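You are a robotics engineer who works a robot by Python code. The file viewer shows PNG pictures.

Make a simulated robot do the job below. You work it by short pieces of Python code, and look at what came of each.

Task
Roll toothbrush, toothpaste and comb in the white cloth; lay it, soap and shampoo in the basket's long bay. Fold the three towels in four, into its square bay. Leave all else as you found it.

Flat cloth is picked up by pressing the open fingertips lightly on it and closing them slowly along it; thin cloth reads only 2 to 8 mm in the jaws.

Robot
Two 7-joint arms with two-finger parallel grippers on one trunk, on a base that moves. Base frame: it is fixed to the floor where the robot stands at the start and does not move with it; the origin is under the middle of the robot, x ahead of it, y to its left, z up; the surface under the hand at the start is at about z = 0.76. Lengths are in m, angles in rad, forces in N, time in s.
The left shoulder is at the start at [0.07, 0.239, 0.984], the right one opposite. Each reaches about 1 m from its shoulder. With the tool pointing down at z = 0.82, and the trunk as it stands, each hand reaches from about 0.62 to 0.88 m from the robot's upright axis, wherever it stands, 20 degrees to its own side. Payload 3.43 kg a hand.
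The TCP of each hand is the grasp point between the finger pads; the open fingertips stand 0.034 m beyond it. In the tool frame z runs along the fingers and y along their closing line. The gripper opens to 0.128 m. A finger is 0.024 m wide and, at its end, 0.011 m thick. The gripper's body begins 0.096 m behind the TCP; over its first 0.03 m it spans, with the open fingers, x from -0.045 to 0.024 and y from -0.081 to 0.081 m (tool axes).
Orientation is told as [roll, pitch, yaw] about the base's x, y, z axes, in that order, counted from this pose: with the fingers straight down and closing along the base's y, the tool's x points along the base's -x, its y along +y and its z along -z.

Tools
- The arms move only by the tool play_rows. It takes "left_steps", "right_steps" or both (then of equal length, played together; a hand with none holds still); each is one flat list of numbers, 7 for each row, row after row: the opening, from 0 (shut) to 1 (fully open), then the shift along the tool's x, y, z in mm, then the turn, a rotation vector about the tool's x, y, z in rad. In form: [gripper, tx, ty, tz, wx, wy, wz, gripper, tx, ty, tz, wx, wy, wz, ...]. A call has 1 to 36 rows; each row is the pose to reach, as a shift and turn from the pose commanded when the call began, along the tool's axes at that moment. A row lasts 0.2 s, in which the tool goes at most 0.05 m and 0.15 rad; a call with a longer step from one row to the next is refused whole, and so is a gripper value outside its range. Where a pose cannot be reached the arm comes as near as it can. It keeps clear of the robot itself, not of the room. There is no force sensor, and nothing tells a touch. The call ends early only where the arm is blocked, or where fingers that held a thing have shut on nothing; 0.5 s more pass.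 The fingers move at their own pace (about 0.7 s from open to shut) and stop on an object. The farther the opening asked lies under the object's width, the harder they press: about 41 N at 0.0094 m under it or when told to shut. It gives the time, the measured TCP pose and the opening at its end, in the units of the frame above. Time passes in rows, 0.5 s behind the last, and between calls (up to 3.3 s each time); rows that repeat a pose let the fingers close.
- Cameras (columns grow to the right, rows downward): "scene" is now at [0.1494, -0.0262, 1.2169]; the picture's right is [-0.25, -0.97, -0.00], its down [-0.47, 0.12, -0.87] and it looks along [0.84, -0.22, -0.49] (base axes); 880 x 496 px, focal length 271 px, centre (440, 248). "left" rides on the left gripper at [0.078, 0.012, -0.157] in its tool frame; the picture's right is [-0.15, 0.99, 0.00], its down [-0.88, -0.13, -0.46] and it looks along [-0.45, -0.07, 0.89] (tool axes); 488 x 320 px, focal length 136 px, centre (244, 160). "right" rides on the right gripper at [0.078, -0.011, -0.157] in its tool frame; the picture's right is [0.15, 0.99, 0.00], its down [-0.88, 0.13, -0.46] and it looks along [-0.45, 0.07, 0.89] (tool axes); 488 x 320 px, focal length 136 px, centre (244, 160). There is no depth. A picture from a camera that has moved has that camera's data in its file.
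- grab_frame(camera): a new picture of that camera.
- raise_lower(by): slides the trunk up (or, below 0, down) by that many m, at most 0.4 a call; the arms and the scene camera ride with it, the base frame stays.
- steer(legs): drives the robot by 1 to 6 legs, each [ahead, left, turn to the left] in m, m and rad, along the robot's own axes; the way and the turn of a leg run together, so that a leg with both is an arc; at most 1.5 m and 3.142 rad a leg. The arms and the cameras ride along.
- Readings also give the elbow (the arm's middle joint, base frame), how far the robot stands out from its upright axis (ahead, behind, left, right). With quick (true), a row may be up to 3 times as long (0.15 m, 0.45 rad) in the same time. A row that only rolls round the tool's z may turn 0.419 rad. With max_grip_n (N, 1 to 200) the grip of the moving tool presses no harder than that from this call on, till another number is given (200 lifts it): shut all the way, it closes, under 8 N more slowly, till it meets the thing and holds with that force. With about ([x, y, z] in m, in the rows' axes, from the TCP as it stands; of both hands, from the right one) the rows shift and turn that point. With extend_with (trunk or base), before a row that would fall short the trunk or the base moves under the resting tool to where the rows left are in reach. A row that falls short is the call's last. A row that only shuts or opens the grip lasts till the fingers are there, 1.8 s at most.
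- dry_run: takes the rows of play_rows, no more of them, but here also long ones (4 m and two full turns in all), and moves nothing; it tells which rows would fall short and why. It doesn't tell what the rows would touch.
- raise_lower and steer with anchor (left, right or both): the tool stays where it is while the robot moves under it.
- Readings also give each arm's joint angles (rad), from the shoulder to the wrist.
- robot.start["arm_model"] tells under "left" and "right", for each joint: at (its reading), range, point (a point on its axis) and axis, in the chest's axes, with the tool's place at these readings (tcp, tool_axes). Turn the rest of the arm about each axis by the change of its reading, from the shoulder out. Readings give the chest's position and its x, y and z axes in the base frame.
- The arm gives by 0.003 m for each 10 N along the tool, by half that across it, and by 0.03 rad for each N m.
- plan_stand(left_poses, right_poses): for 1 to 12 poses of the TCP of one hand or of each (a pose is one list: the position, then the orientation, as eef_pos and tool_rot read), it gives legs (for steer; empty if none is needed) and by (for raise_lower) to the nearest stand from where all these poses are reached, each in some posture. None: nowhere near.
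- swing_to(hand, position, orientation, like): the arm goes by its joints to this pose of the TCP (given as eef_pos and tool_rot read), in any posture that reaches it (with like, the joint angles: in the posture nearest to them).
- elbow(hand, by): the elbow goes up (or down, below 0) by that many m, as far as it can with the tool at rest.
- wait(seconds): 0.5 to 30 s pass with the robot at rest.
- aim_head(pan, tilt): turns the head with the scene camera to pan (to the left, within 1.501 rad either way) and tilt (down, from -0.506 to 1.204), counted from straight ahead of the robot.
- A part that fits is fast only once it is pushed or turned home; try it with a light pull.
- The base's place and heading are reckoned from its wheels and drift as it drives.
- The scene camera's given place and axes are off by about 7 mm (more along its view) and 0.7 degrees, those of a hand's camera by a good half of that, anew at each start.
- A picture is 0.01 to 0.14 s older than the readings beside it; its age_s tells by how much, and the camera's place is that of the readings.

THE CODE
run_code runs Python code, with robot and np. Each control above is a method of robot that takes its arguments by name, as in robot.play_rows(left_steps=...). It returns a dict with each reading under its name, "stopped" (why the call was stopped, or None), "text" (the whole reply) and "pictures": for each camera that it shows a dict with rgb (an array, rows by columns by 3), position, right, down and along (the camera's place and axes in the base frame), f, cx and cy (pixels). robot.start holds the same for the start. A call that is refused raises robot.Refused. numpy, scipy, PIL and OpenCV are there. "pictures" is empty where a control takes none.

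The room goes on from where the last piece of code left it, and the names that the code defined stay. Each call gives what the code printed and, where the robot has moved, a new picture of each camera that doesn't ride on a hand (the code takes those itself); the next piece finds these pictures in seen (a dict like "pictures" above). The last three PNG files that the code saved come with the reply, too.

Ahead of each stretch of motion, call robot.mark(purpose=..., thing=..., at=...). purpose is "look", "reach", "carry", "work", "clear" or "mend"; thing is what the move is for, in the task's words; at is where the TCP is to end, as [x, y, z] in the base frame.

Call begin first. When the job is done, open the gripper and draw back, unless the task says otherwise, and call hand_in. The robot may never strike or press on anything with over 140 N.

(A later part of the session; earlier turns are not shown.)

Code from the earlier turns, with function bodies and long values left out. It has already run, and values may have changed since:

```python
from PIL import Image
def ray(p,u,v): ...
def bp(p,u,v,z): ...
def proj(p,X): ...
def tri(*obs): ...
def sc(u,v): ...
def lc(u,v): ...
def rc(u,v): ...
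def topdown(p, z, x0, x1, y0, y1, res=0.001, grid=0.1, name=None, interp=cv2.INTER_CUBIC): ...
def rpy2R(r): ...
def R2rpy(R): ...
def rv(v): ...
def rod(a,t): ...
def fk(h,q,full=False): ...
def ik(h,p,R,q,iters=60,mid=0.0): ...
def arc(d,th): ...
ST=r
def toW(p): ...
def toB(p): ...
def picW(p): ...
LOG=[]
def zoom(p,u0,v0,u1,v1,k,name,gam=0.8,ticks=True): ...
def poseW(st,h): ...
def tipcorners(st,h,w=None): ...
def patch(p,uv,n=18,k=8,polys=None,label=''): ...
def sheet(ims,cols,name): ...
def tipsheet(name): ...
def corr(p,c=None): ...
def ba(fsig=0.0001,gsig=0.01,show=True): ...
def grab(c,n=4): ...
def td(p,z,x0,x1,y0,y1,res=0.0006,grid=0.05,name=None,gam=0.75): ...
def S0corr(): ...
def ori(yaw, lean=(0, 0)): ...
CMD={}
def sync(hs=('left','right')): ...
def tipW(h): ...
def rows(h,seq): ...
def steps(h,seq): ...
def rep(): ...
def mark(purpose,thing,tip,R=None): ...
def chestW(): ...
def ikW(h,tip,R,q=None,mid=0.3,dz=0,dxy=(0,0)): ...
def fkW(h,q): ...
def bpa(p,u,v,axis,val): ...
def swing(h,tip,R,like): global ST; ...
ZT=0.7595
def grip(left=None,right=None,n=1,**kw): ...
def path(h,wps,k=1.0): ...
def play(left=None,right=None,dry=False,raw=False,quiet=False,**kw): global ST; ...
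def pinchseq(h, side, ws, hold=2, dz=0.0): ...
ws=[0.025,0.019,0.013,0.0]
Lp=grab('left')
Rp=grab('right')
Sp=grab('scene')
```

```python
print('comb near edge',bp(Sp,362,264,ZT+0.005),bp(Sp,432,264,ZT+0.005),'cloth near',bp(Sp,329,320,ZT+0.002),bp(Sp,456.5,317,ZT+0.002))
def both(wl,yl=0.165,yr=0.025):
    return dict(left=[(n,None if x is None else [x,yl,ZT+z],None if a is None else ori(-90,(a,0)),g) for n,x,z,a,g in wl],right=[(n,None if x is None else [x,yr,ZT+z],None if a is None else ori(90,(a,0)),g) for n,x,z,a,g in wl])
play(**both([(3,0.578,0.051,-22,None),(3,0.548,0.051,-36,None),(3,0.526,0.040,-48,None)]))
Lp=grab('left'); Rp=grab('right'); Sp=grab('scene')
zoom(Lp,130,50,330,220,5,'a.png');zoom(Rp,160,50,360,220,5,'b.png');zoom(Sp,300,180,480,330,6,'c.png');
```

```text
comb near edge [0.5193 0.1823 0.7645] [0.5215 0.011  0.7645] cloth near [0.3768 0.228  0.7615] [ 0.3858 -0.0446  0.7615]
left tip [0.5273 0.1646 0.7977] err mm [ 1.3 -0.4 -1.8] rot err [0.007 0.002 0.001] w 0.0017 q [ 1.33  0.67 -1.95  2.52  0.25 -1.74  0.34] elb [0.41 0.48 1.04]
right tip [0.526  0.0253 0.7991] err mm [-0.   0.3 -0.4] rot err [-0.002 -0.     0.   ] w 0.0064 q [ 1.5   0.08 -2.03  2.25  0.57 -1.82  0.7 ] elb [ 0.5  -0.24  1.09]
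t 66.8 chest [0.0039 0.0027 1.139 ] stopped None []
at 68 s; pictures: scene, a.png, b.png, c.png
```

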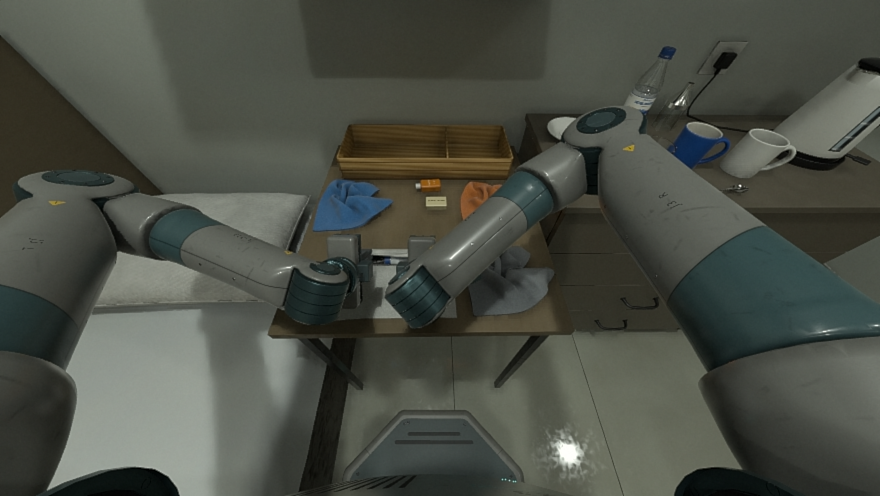

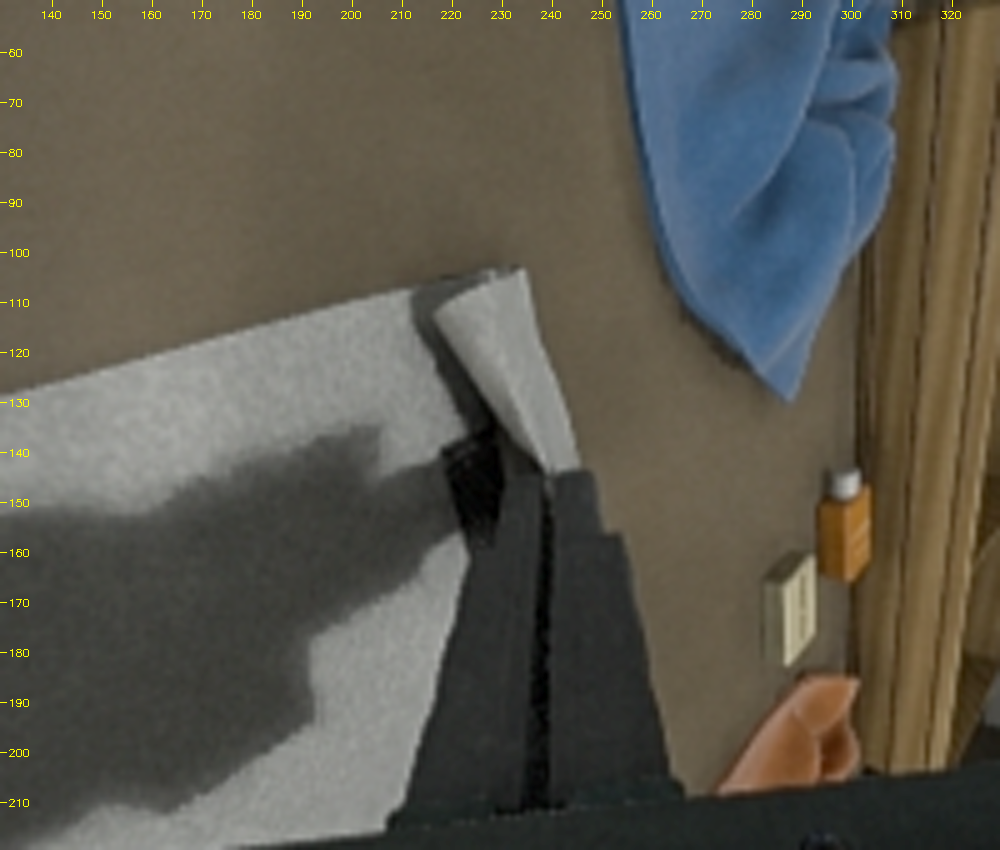

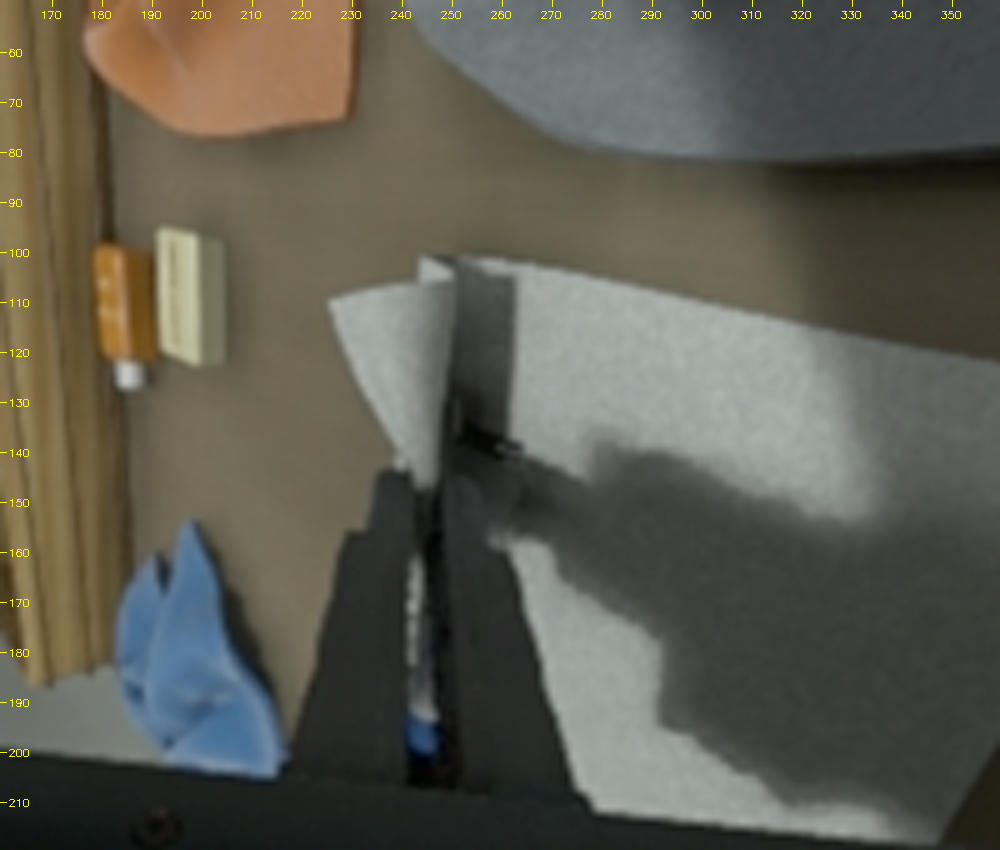

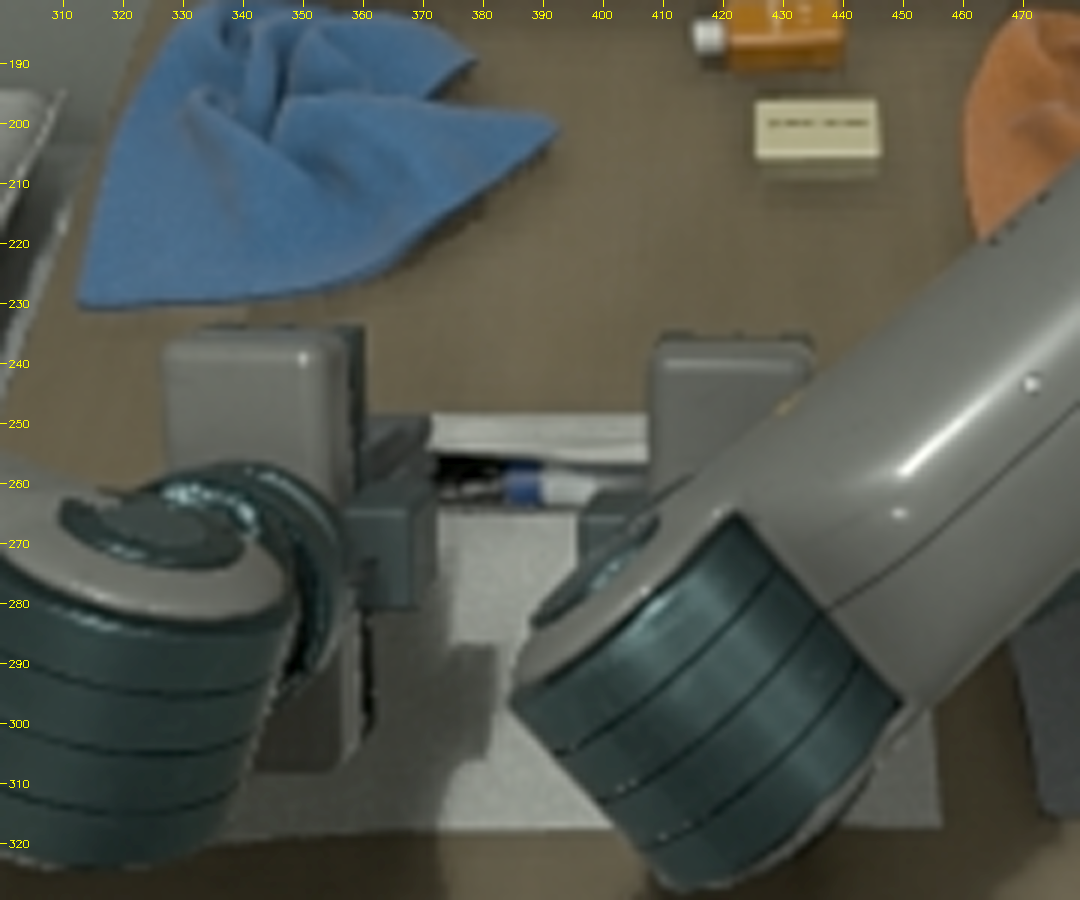

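```python
play(right=[(2,[0.520,0.025,ZT+0.037],ori(90,(-57,0)),None)],quiet=True)
mark('clear','white cloth',[0.49,0.025,ZT+0.07])
play(right=[(2,[0.526,0.025,ZT+0.047],None,0.03),(2,[0.532,0.025,ZT+0.056],None,0.055)])
Lp=grab('left'); Rp=grab('right'); Sp=grab('scene')
zoom(Lp,130,50,330,220,5,'a.png');zoom(Rp,160,50,360,220,5,'b.png');zoom(Sp,300,180,480,330,6,'c.png');
```

```text
left tip [0.5274 0.1646 0.7977] err mm [ 1.4 -0.4 -1.8] rot err [0.007 0.004 0.001] w 0.0017 q [ 1.33  0.67 -1.95  2.52  0.25 -1.74  0.34] elb [0.41 0.48 1.04]
right tip [0.5318 0.0251 0.8153] err mm [-0.2  0.1 -0.2] rot err [-0.003  0.004  0.   ] w 0.0554 q [ 1.5   0.02 -2.1   2.27  0.45 -1.94  0.76] elb [ 0.5  -0.22  1.09]
t 73.5 chest [0.0039 0.0028 1.1393] stopped None []
at 74 s; pictures: scene, a.png, b.png, c.png
```

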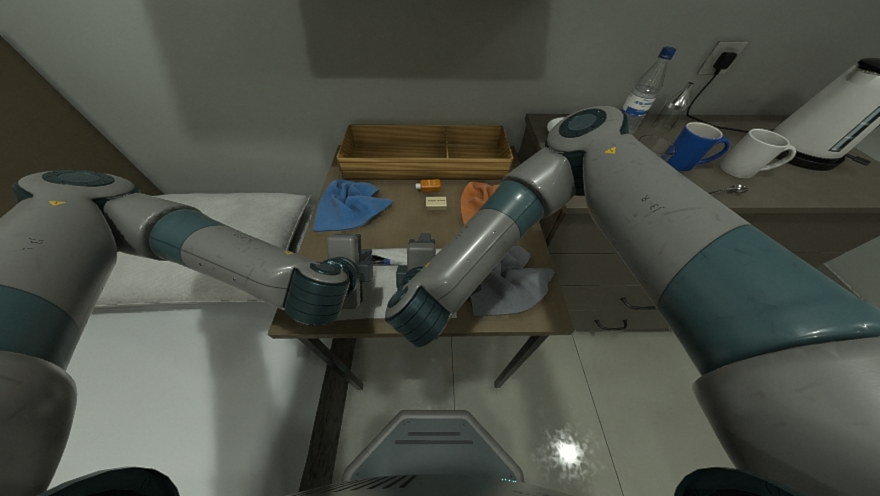

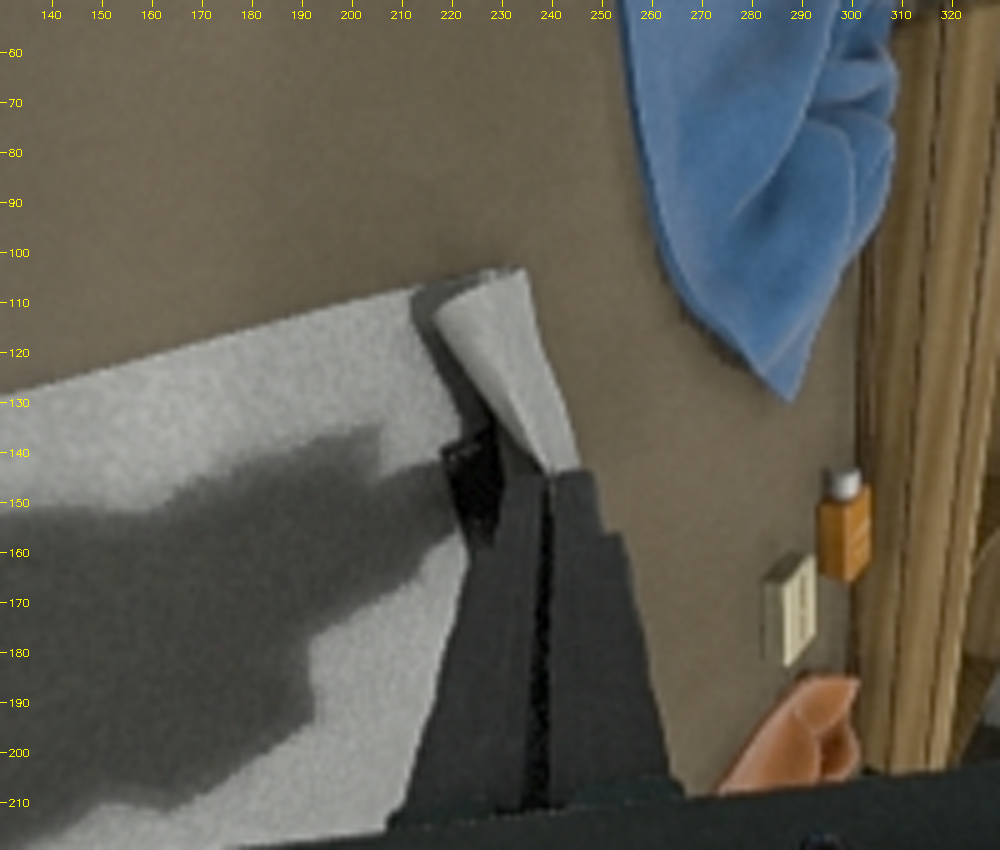

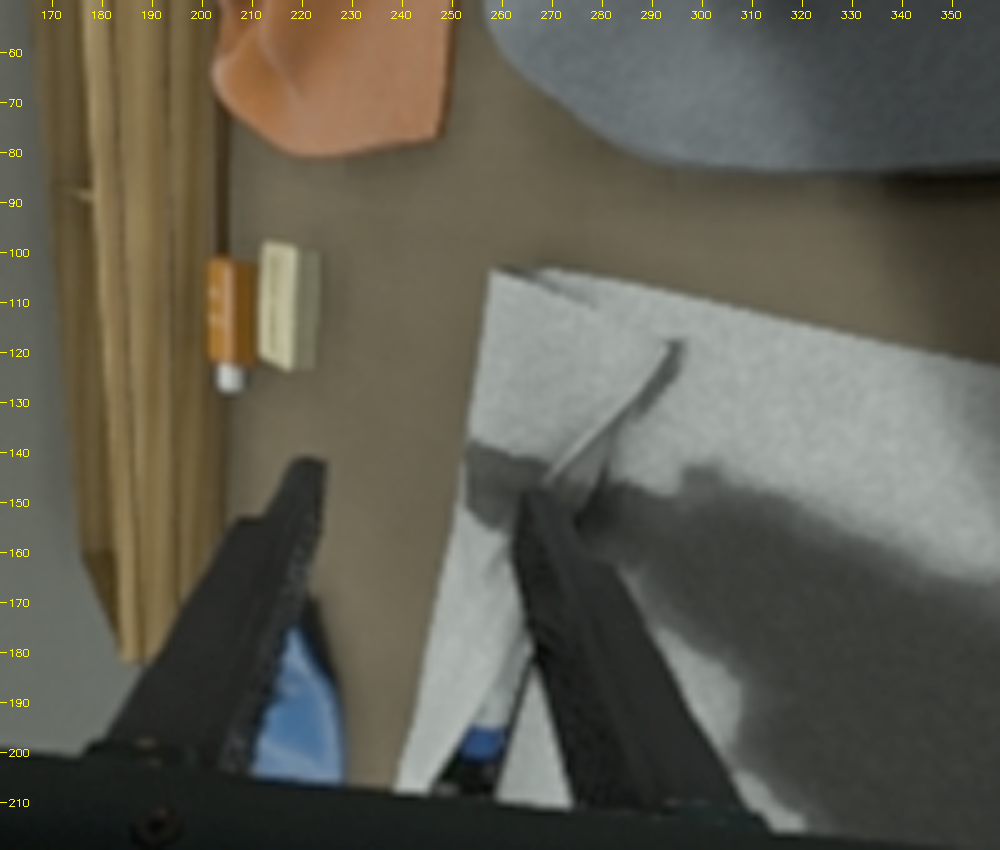

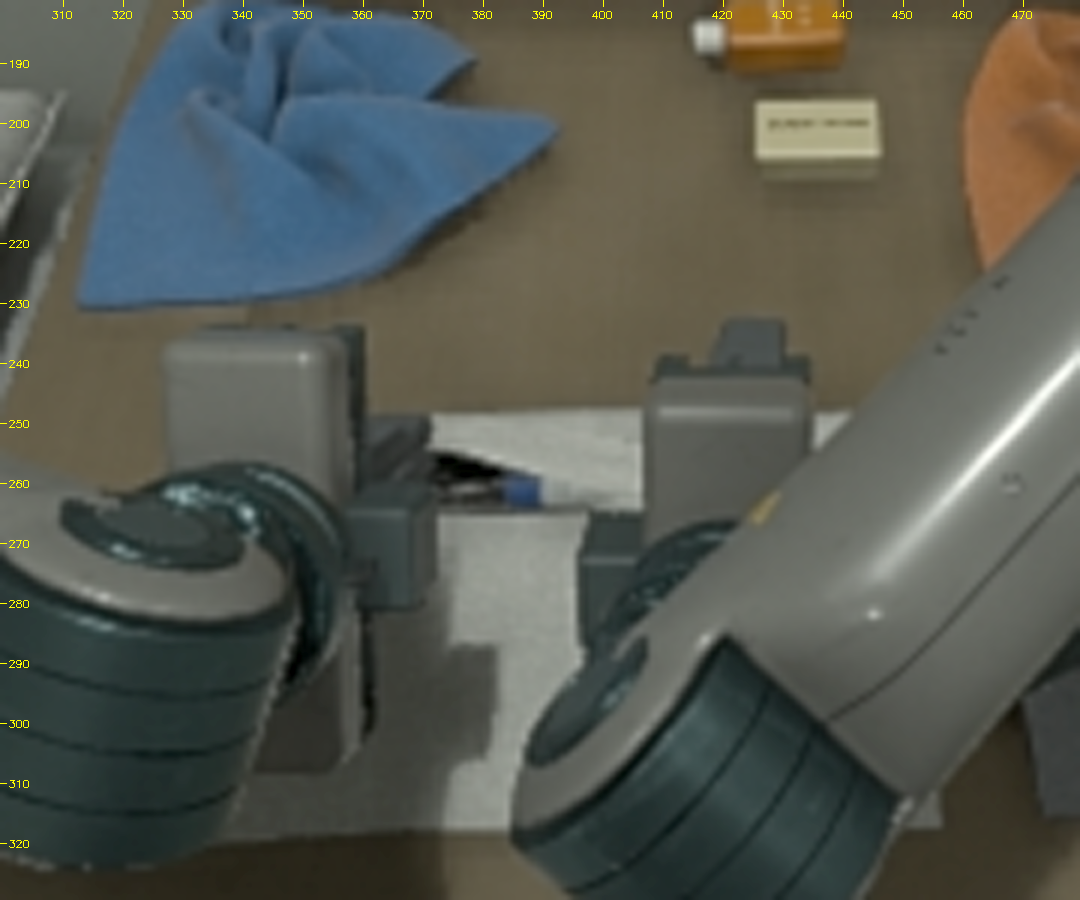

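```python
mark('clear','white cloth',[0.46,0.01,ZT+0.075])
play(right=[(3,[0.497,0.025,ZT+0.062],ori(90,(-47,0)),0.05),(6,[0.46,0.015,ZT+0.07],ori(90,(-8,0)),0.036)])
Lp=grab('left'); Rp=grab('right'); Sp=grab('scene')
zoom(Lp,130,50,330,220,5,'a.png');zoom(Rp,130,50,330,220,5,'b.png');zoom(Sp,300,180,480,330,6,'c.png');
```

```text
left tip [0.5274 0.1645 0.7978] err mm [ 1.4 -0.5 -1.7] rot err [0.007 0.004 0.001] w 0.0017 q [ 1.33  0.67 -1.95  2.52  0.25 -1.74  0.34] elb [0.41 0.48 1.04]
right tip [0.4601 0.016  0.83  ] err mm [0.1 1.  0.5] rot err [-0.002 -0.003  0.002] w 0.0362 q [ 1.64  0.24 -1.76  2.14  1.39 -1.44  0.35] elb [ 0.49 -0.31  1.16]
t 75.9 chest [0.004  0.0025 1.1384] stopped None []
at 76 s; pictures: scene, a.png, b.png, c.png
```

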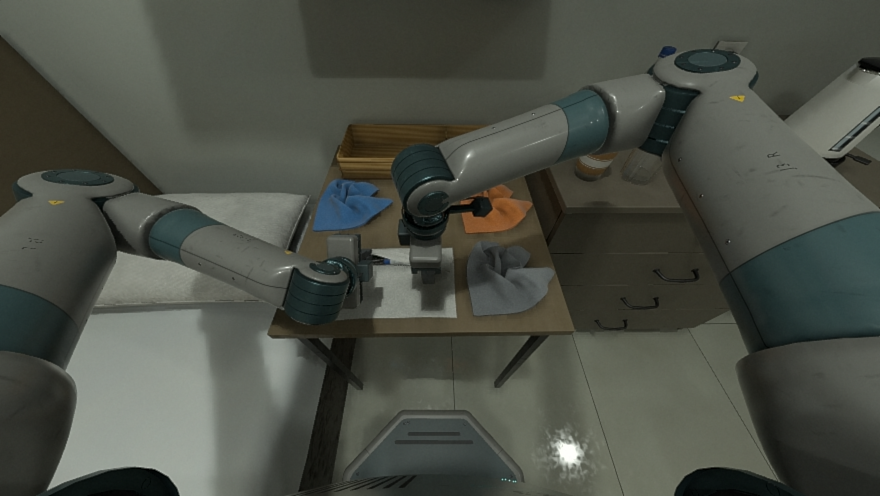

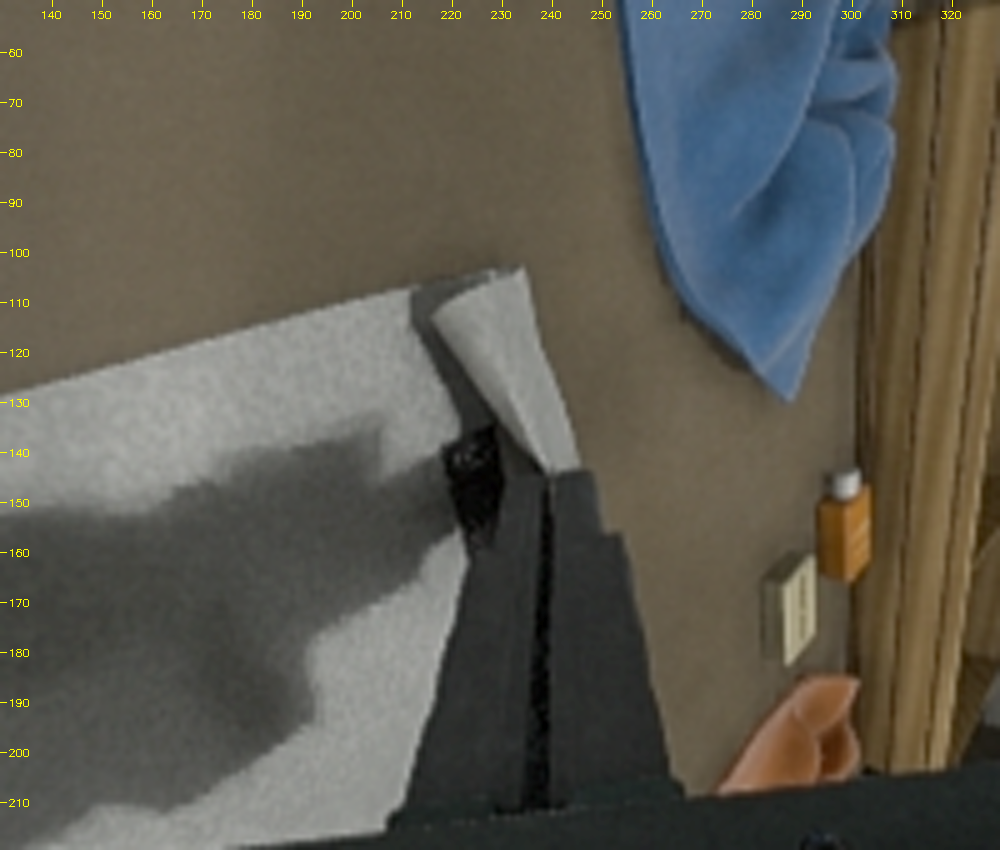

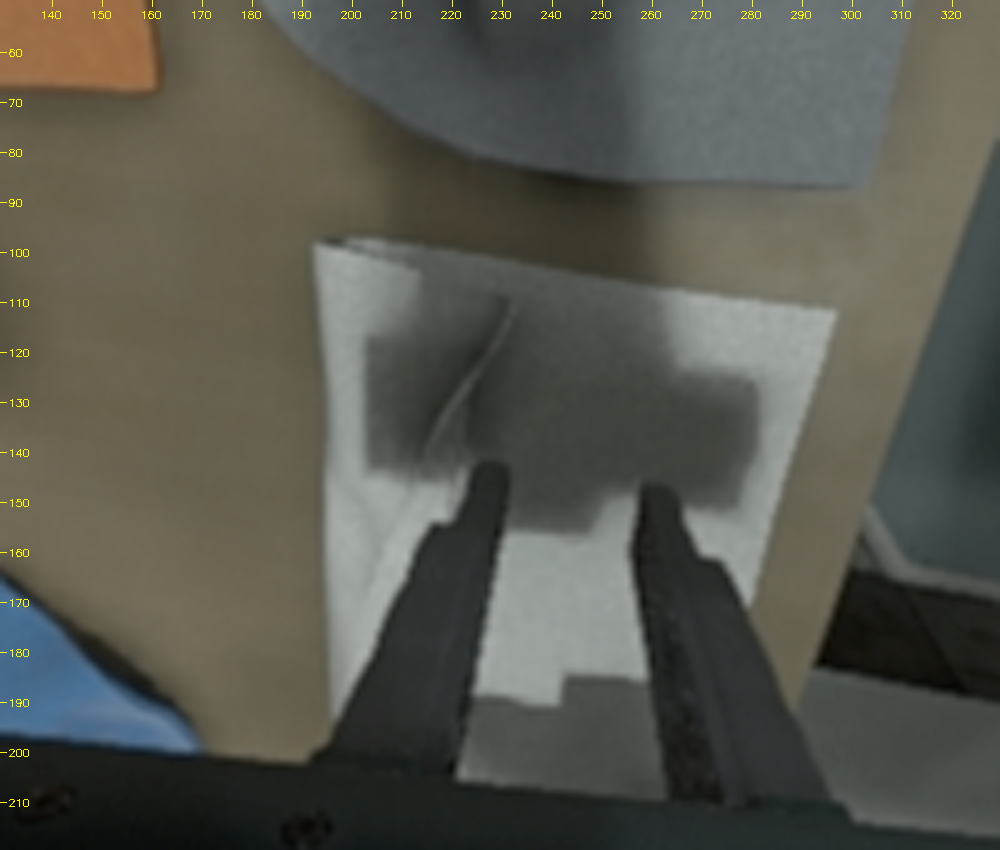

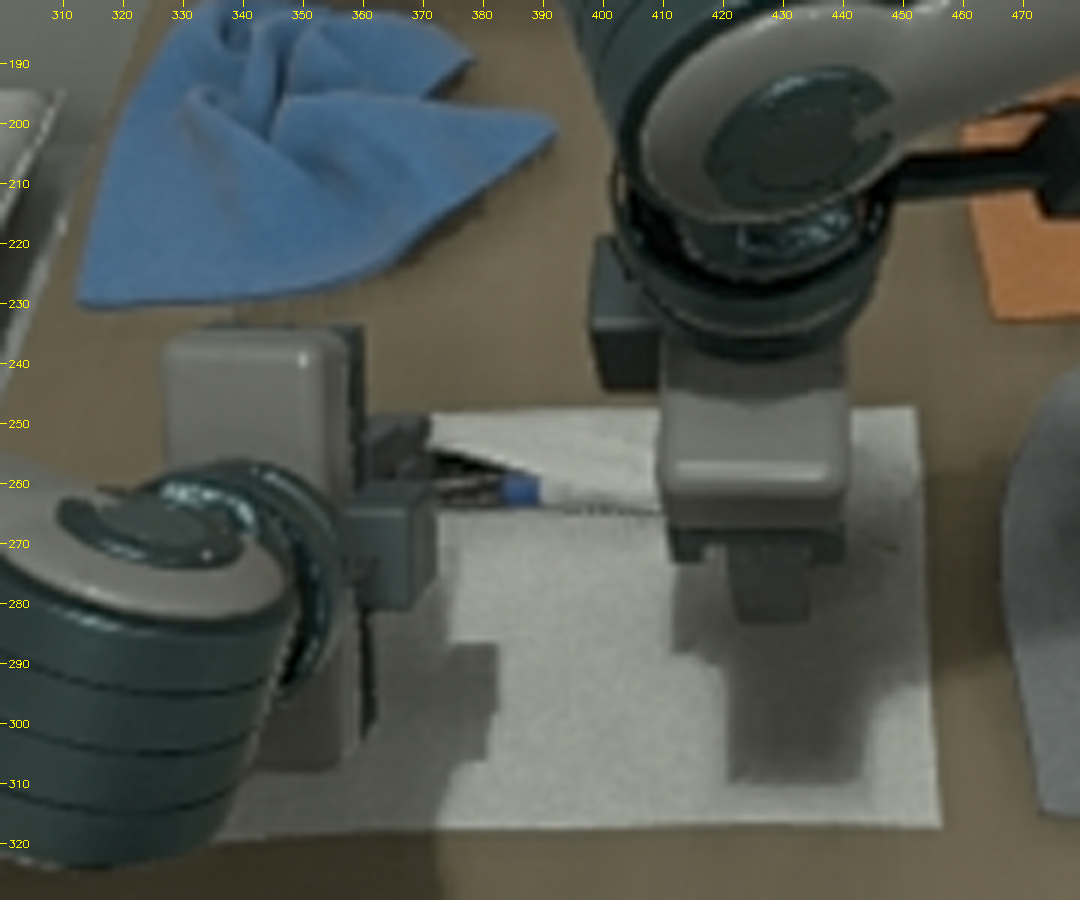

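```python
mark('clear','white cloth',[0.46,0.175,ZT+0.075])
play(left=[(2,[0.535,0.165,ZT+0.050],None,0.03),(2,[0.541,0.165,ZT+0.06],None,0.055)])
Lp=grab('left'); Rp=grab('right'); Sp=grab('scene')
zoom(Lp,130,50,330,220,5,'a.png');zoom(Rp,130,50,330,220,5,'b.png');zoom(Sp,300,180,480,330,6,'c.png');
```

```text
left tip [0.5409 0.1655 0.8188] err mm [-0.1  0.5 -0.7] rot err [0.002 0.004 0.001] w 0.0548 q [ 1.39  0.68 -1.92  2.52  0.32 -1.71  0.32] elb [0.41 0.49 1.06]
right tip [0.4601 0.0157 0.8293] err mm [ 0.1  0.7 -0.2] rot err [-0.002 -0.001  0.002] w 0.0362 q [ 1.64  0.24 -1.76  2.14  1.39 -1.44  0.35] elb [ 0.49 -0.31  1.16]
t 77.2 chest [0.004  0.0024 1.1386] stopped None []
at 77 s; pictures: scene, a.png, b.png, c.png
```

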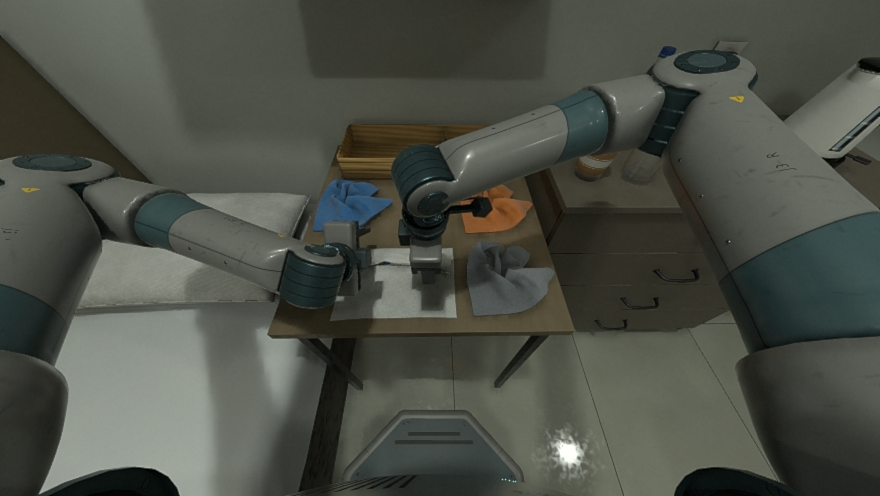

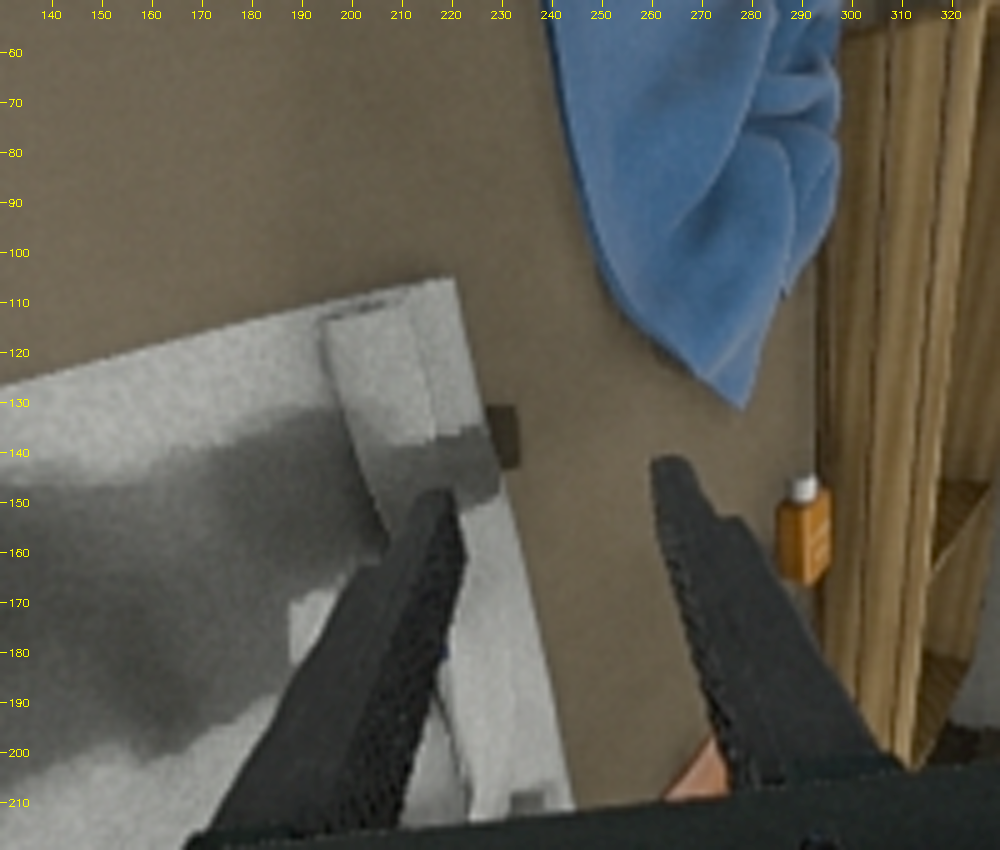

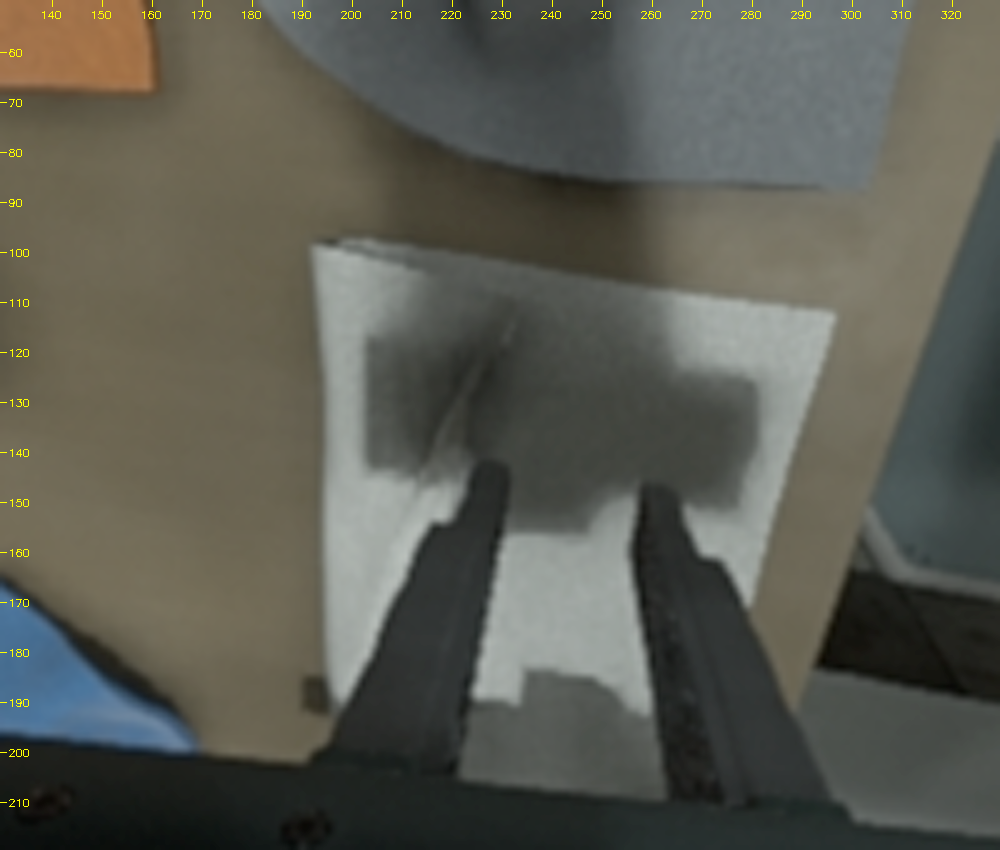

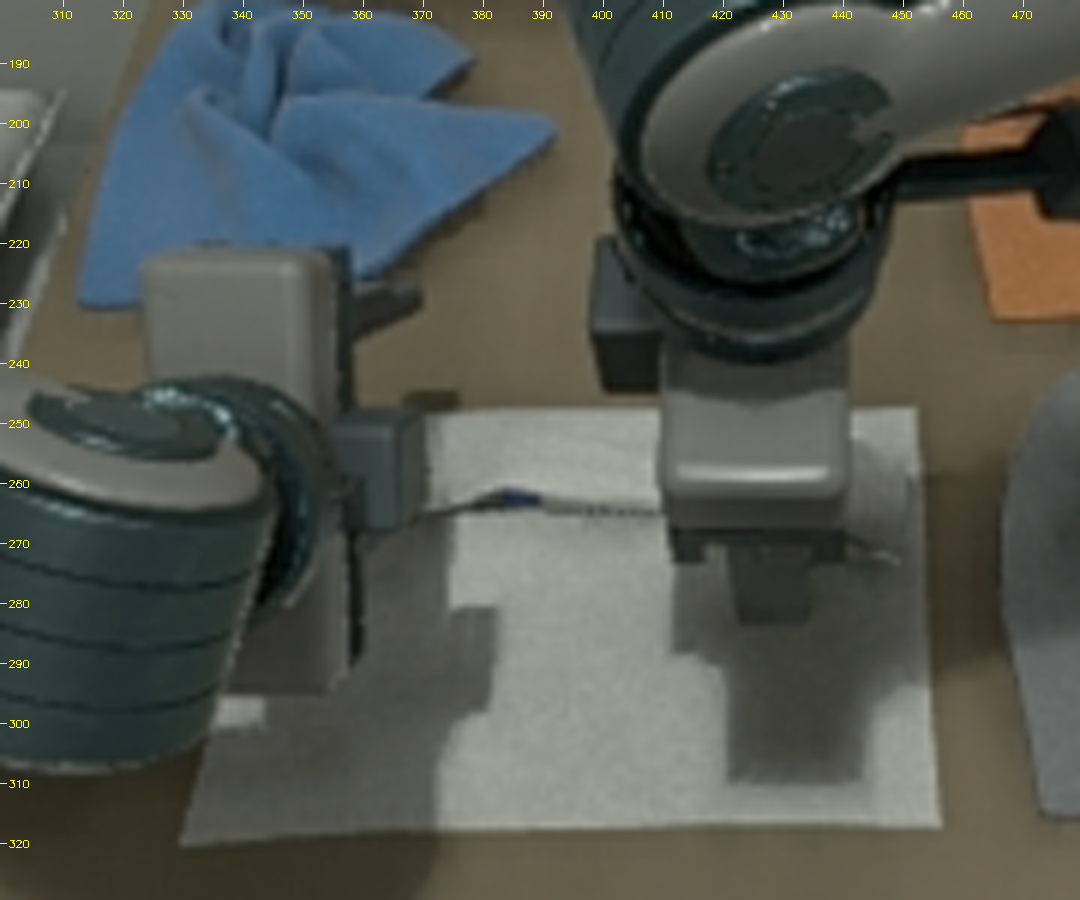

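```python
mark('reach','white cloth',[0.46,0.19,ZT+0.07])
play(left=[(3,[0.52,0.17,ZT+0.07],ori(-90,(-36,0)),0.05),(5,[0.47,0.19,ZT+0.07],ori(-90,(-8,0)),0.036)])
Lp=grab('left',8); Rp=grab('right',8); Sp=grab('scene',8)
def enh(im,lo=60,hi=215):
    return np.clip((im.astype(np.float32)-lo)/(hi-lo)*255,0,255).astype(np.uint8)
Image.fromarray(enh(zoom(Lp,190,70,340,220,7,None))).save('a.png');Image.fromarray(enh(zoom(Rp,170,80,310,210,7,None))).save('b.png');Image.fromarray(enh(zoom(Sp,320,230,470,330,8,None))).save('c.png')
```

```text
left tip [0.4695 0.1905 0.8292] err mm [-0.5  0.5 -0.3] rot err [-0.002  0.002 -0.001] w 0.0354 q [ 1.58  0.79 -1.72  2.35  1.33 -1.46  0.01] elb [0.39 0.52 1.14]
right tip [0.46   0.0158 0.8293] err mm [ 0.   0.8 -0.2] rot err [-0.002 -0.001  0.002] w 0.0362 q [ 1.64  0.24 -1.76  2.14  1.39 -1.44  0.35] elb [ 0.49 -0.31  1.16]
t 79.4 chest [0.0041 0.0027 1.1389] stopped None []
at 79 s; pictures: scene, a.png, b.png, c.png
```

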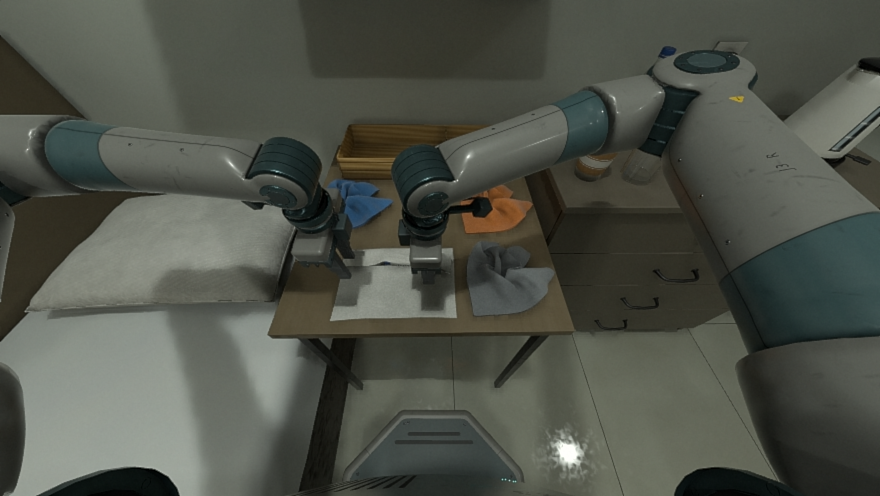

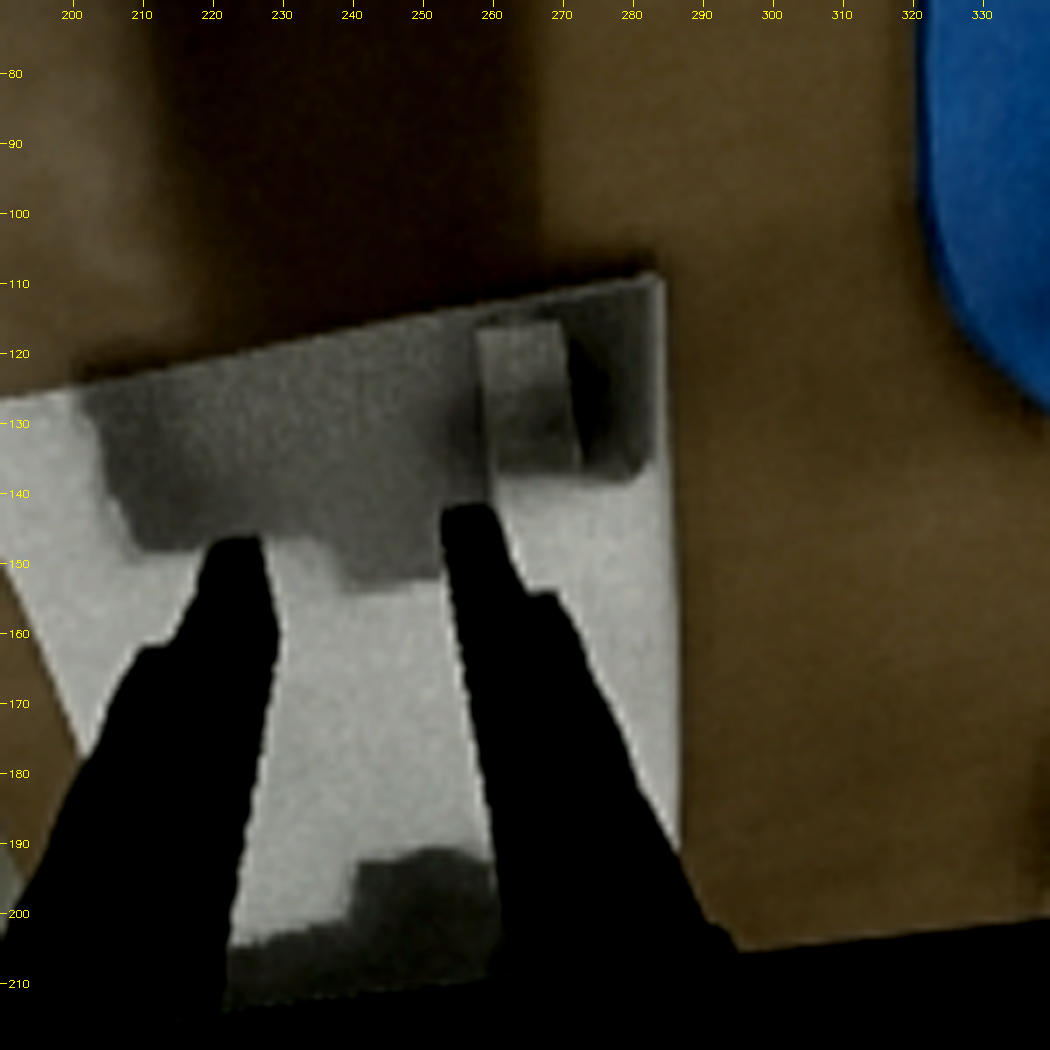

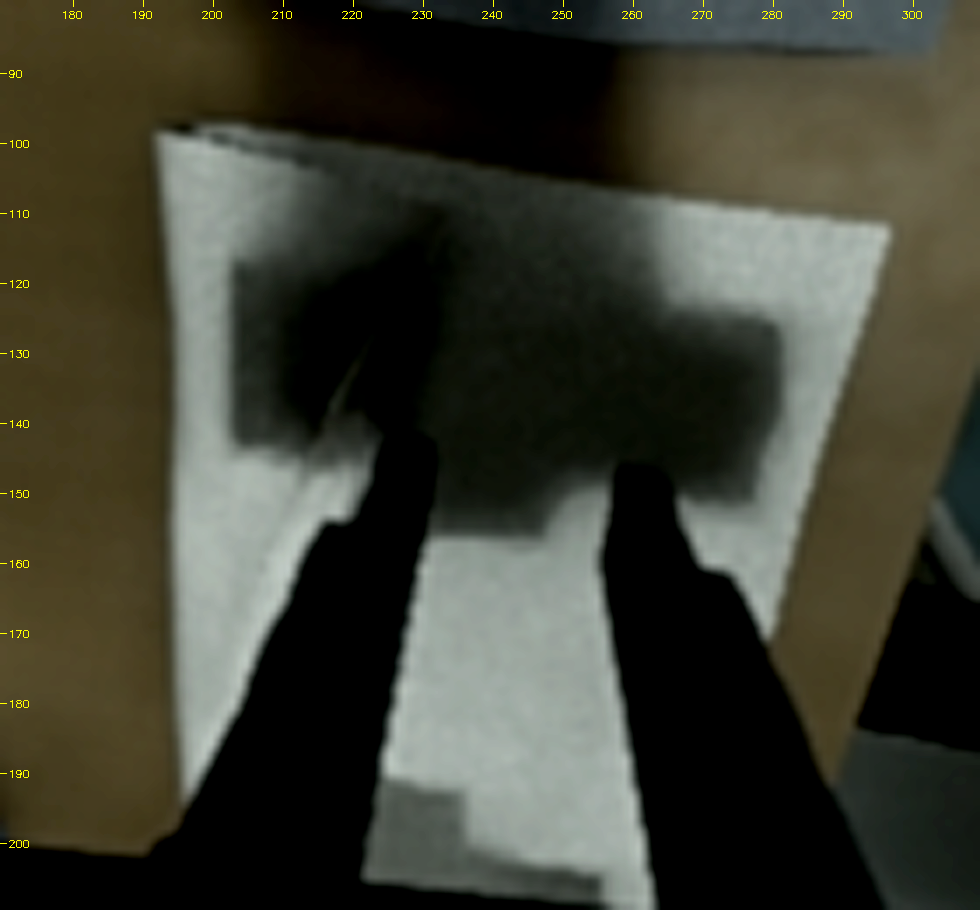

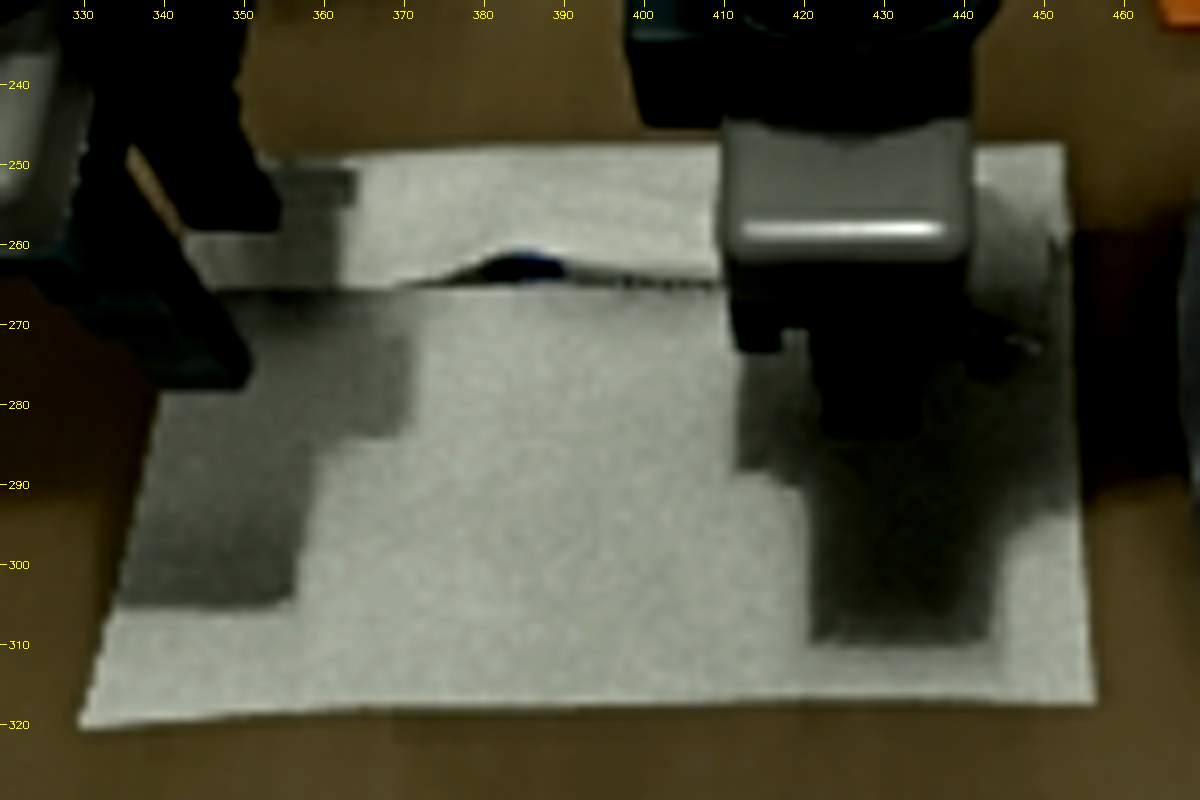

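```python
def last(cam,k=1): return corr([q for q in LOG if q['cam']==cam][-k])
Lq=last('left',2)
Z=np.array([0,0,ZT])
for nm,a,b in [('hem corner',(210,109),(269.5,115.5)),('hem apex',(194,113.5),(258,116.5)),('fold far',(220.5,105.5),(284,108.5))]:
    X,e=tri((Lq,)+a,(Lp,)+b); print(nm,X-Z,e)
Rq=last('right',4)
for nm,a,b in [('flap corner',(296,118),(233,109)),('fold far',(258,103.5),(192.5,98.5))]:
    X,e=tri((Rq,)+a,(Rp,)+b); print(nm,X-Z,e)
Image.fromarray(enh(td(Lq,ZT+0.02,0.47,0.6,0.0,0.26,res=0.00022,grid=0.02),110,215)).save('a.png')
Image.fromarray(enh(td(Sp,ZT+0.02,0.47,0.6,0.0,0.26,res=0.00022,grid=0.02),110,215)).save('b.png')
```

```text
hem corner [0.531  0.2243 0.0241] [array([0.5, 0.8]), array([-0.3, -0.7])]
hem apex [0.5157 0.2221 0.0049] [array([0.4, 0.5]), array([-0.2, -0.4])]
fold far [0.5662 0.2261 0.0035] [array([-0.3, -0.5]), array([0.1, 0.5])]
flap corner [ 0.4949 -0.0312  0.0074] [array([-0.1,  0.2]), array([ 0. , -0.2])]
fold far [ 0.5636 -0.0382  0.0191] [array([-0. ,  0.2]), array([ 0. , -0.2])]
at 79 s; pictures: a.png, b.png
```

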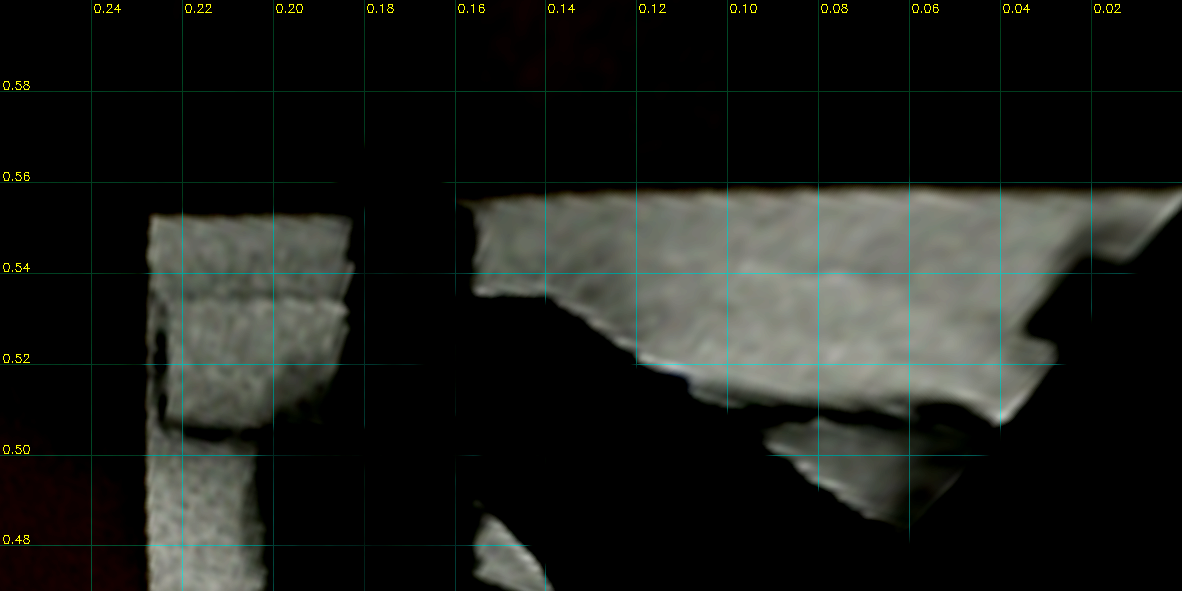

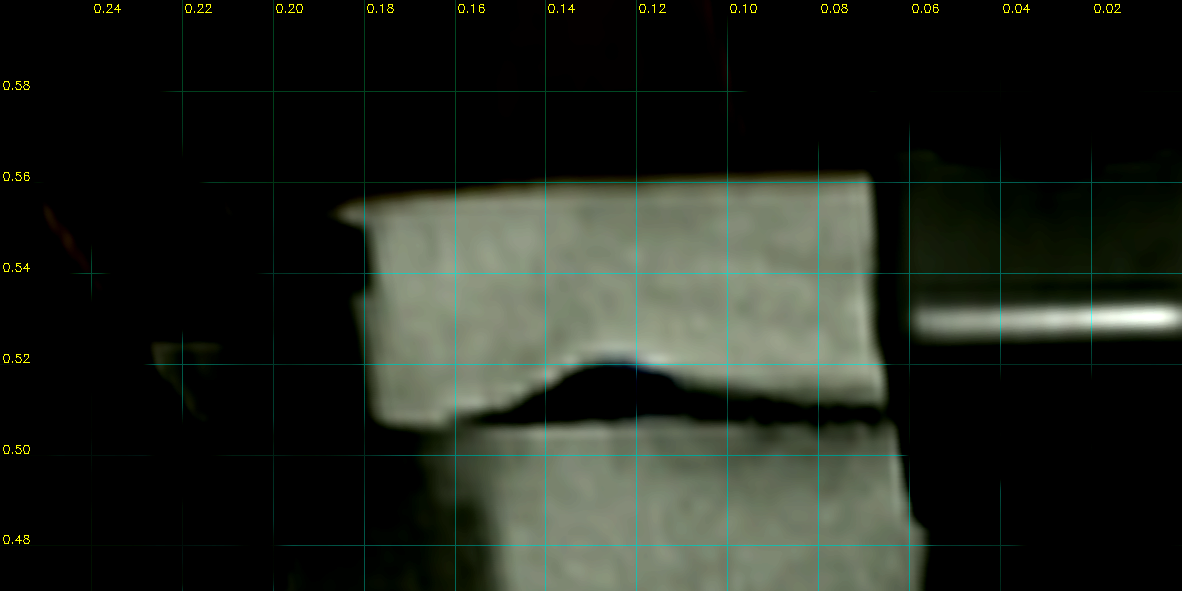

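```python
td(Lp,ZT+0.002,0.34,0.6,-0.08,0.26,res=0.0003,grid=0.02,name='a.png');td(Rp,ZT+0.002,0.34,0.6,-0.08,0.26,res=0.0003,grid=0.02,name='b.png');
play(left=[(4,[0.402,0.168,ZT+0.03],ori(-90),0.032),(4,[0.40,0.165,ZT+0.0003],None,None)],right=[(4,[0.408,0.023,ZT+0.03],ori(90),0.032),(4,[0.405,0.025,ZT+0.0003],None,None)],dry=True);
```

```text
rows 8 k 1.0 max step {'left': array([0.027, 0.041]), 'right': array([0.021, 0.041])} every row is in reach
at 79 s; pictures: scene, a.png, b.png
```

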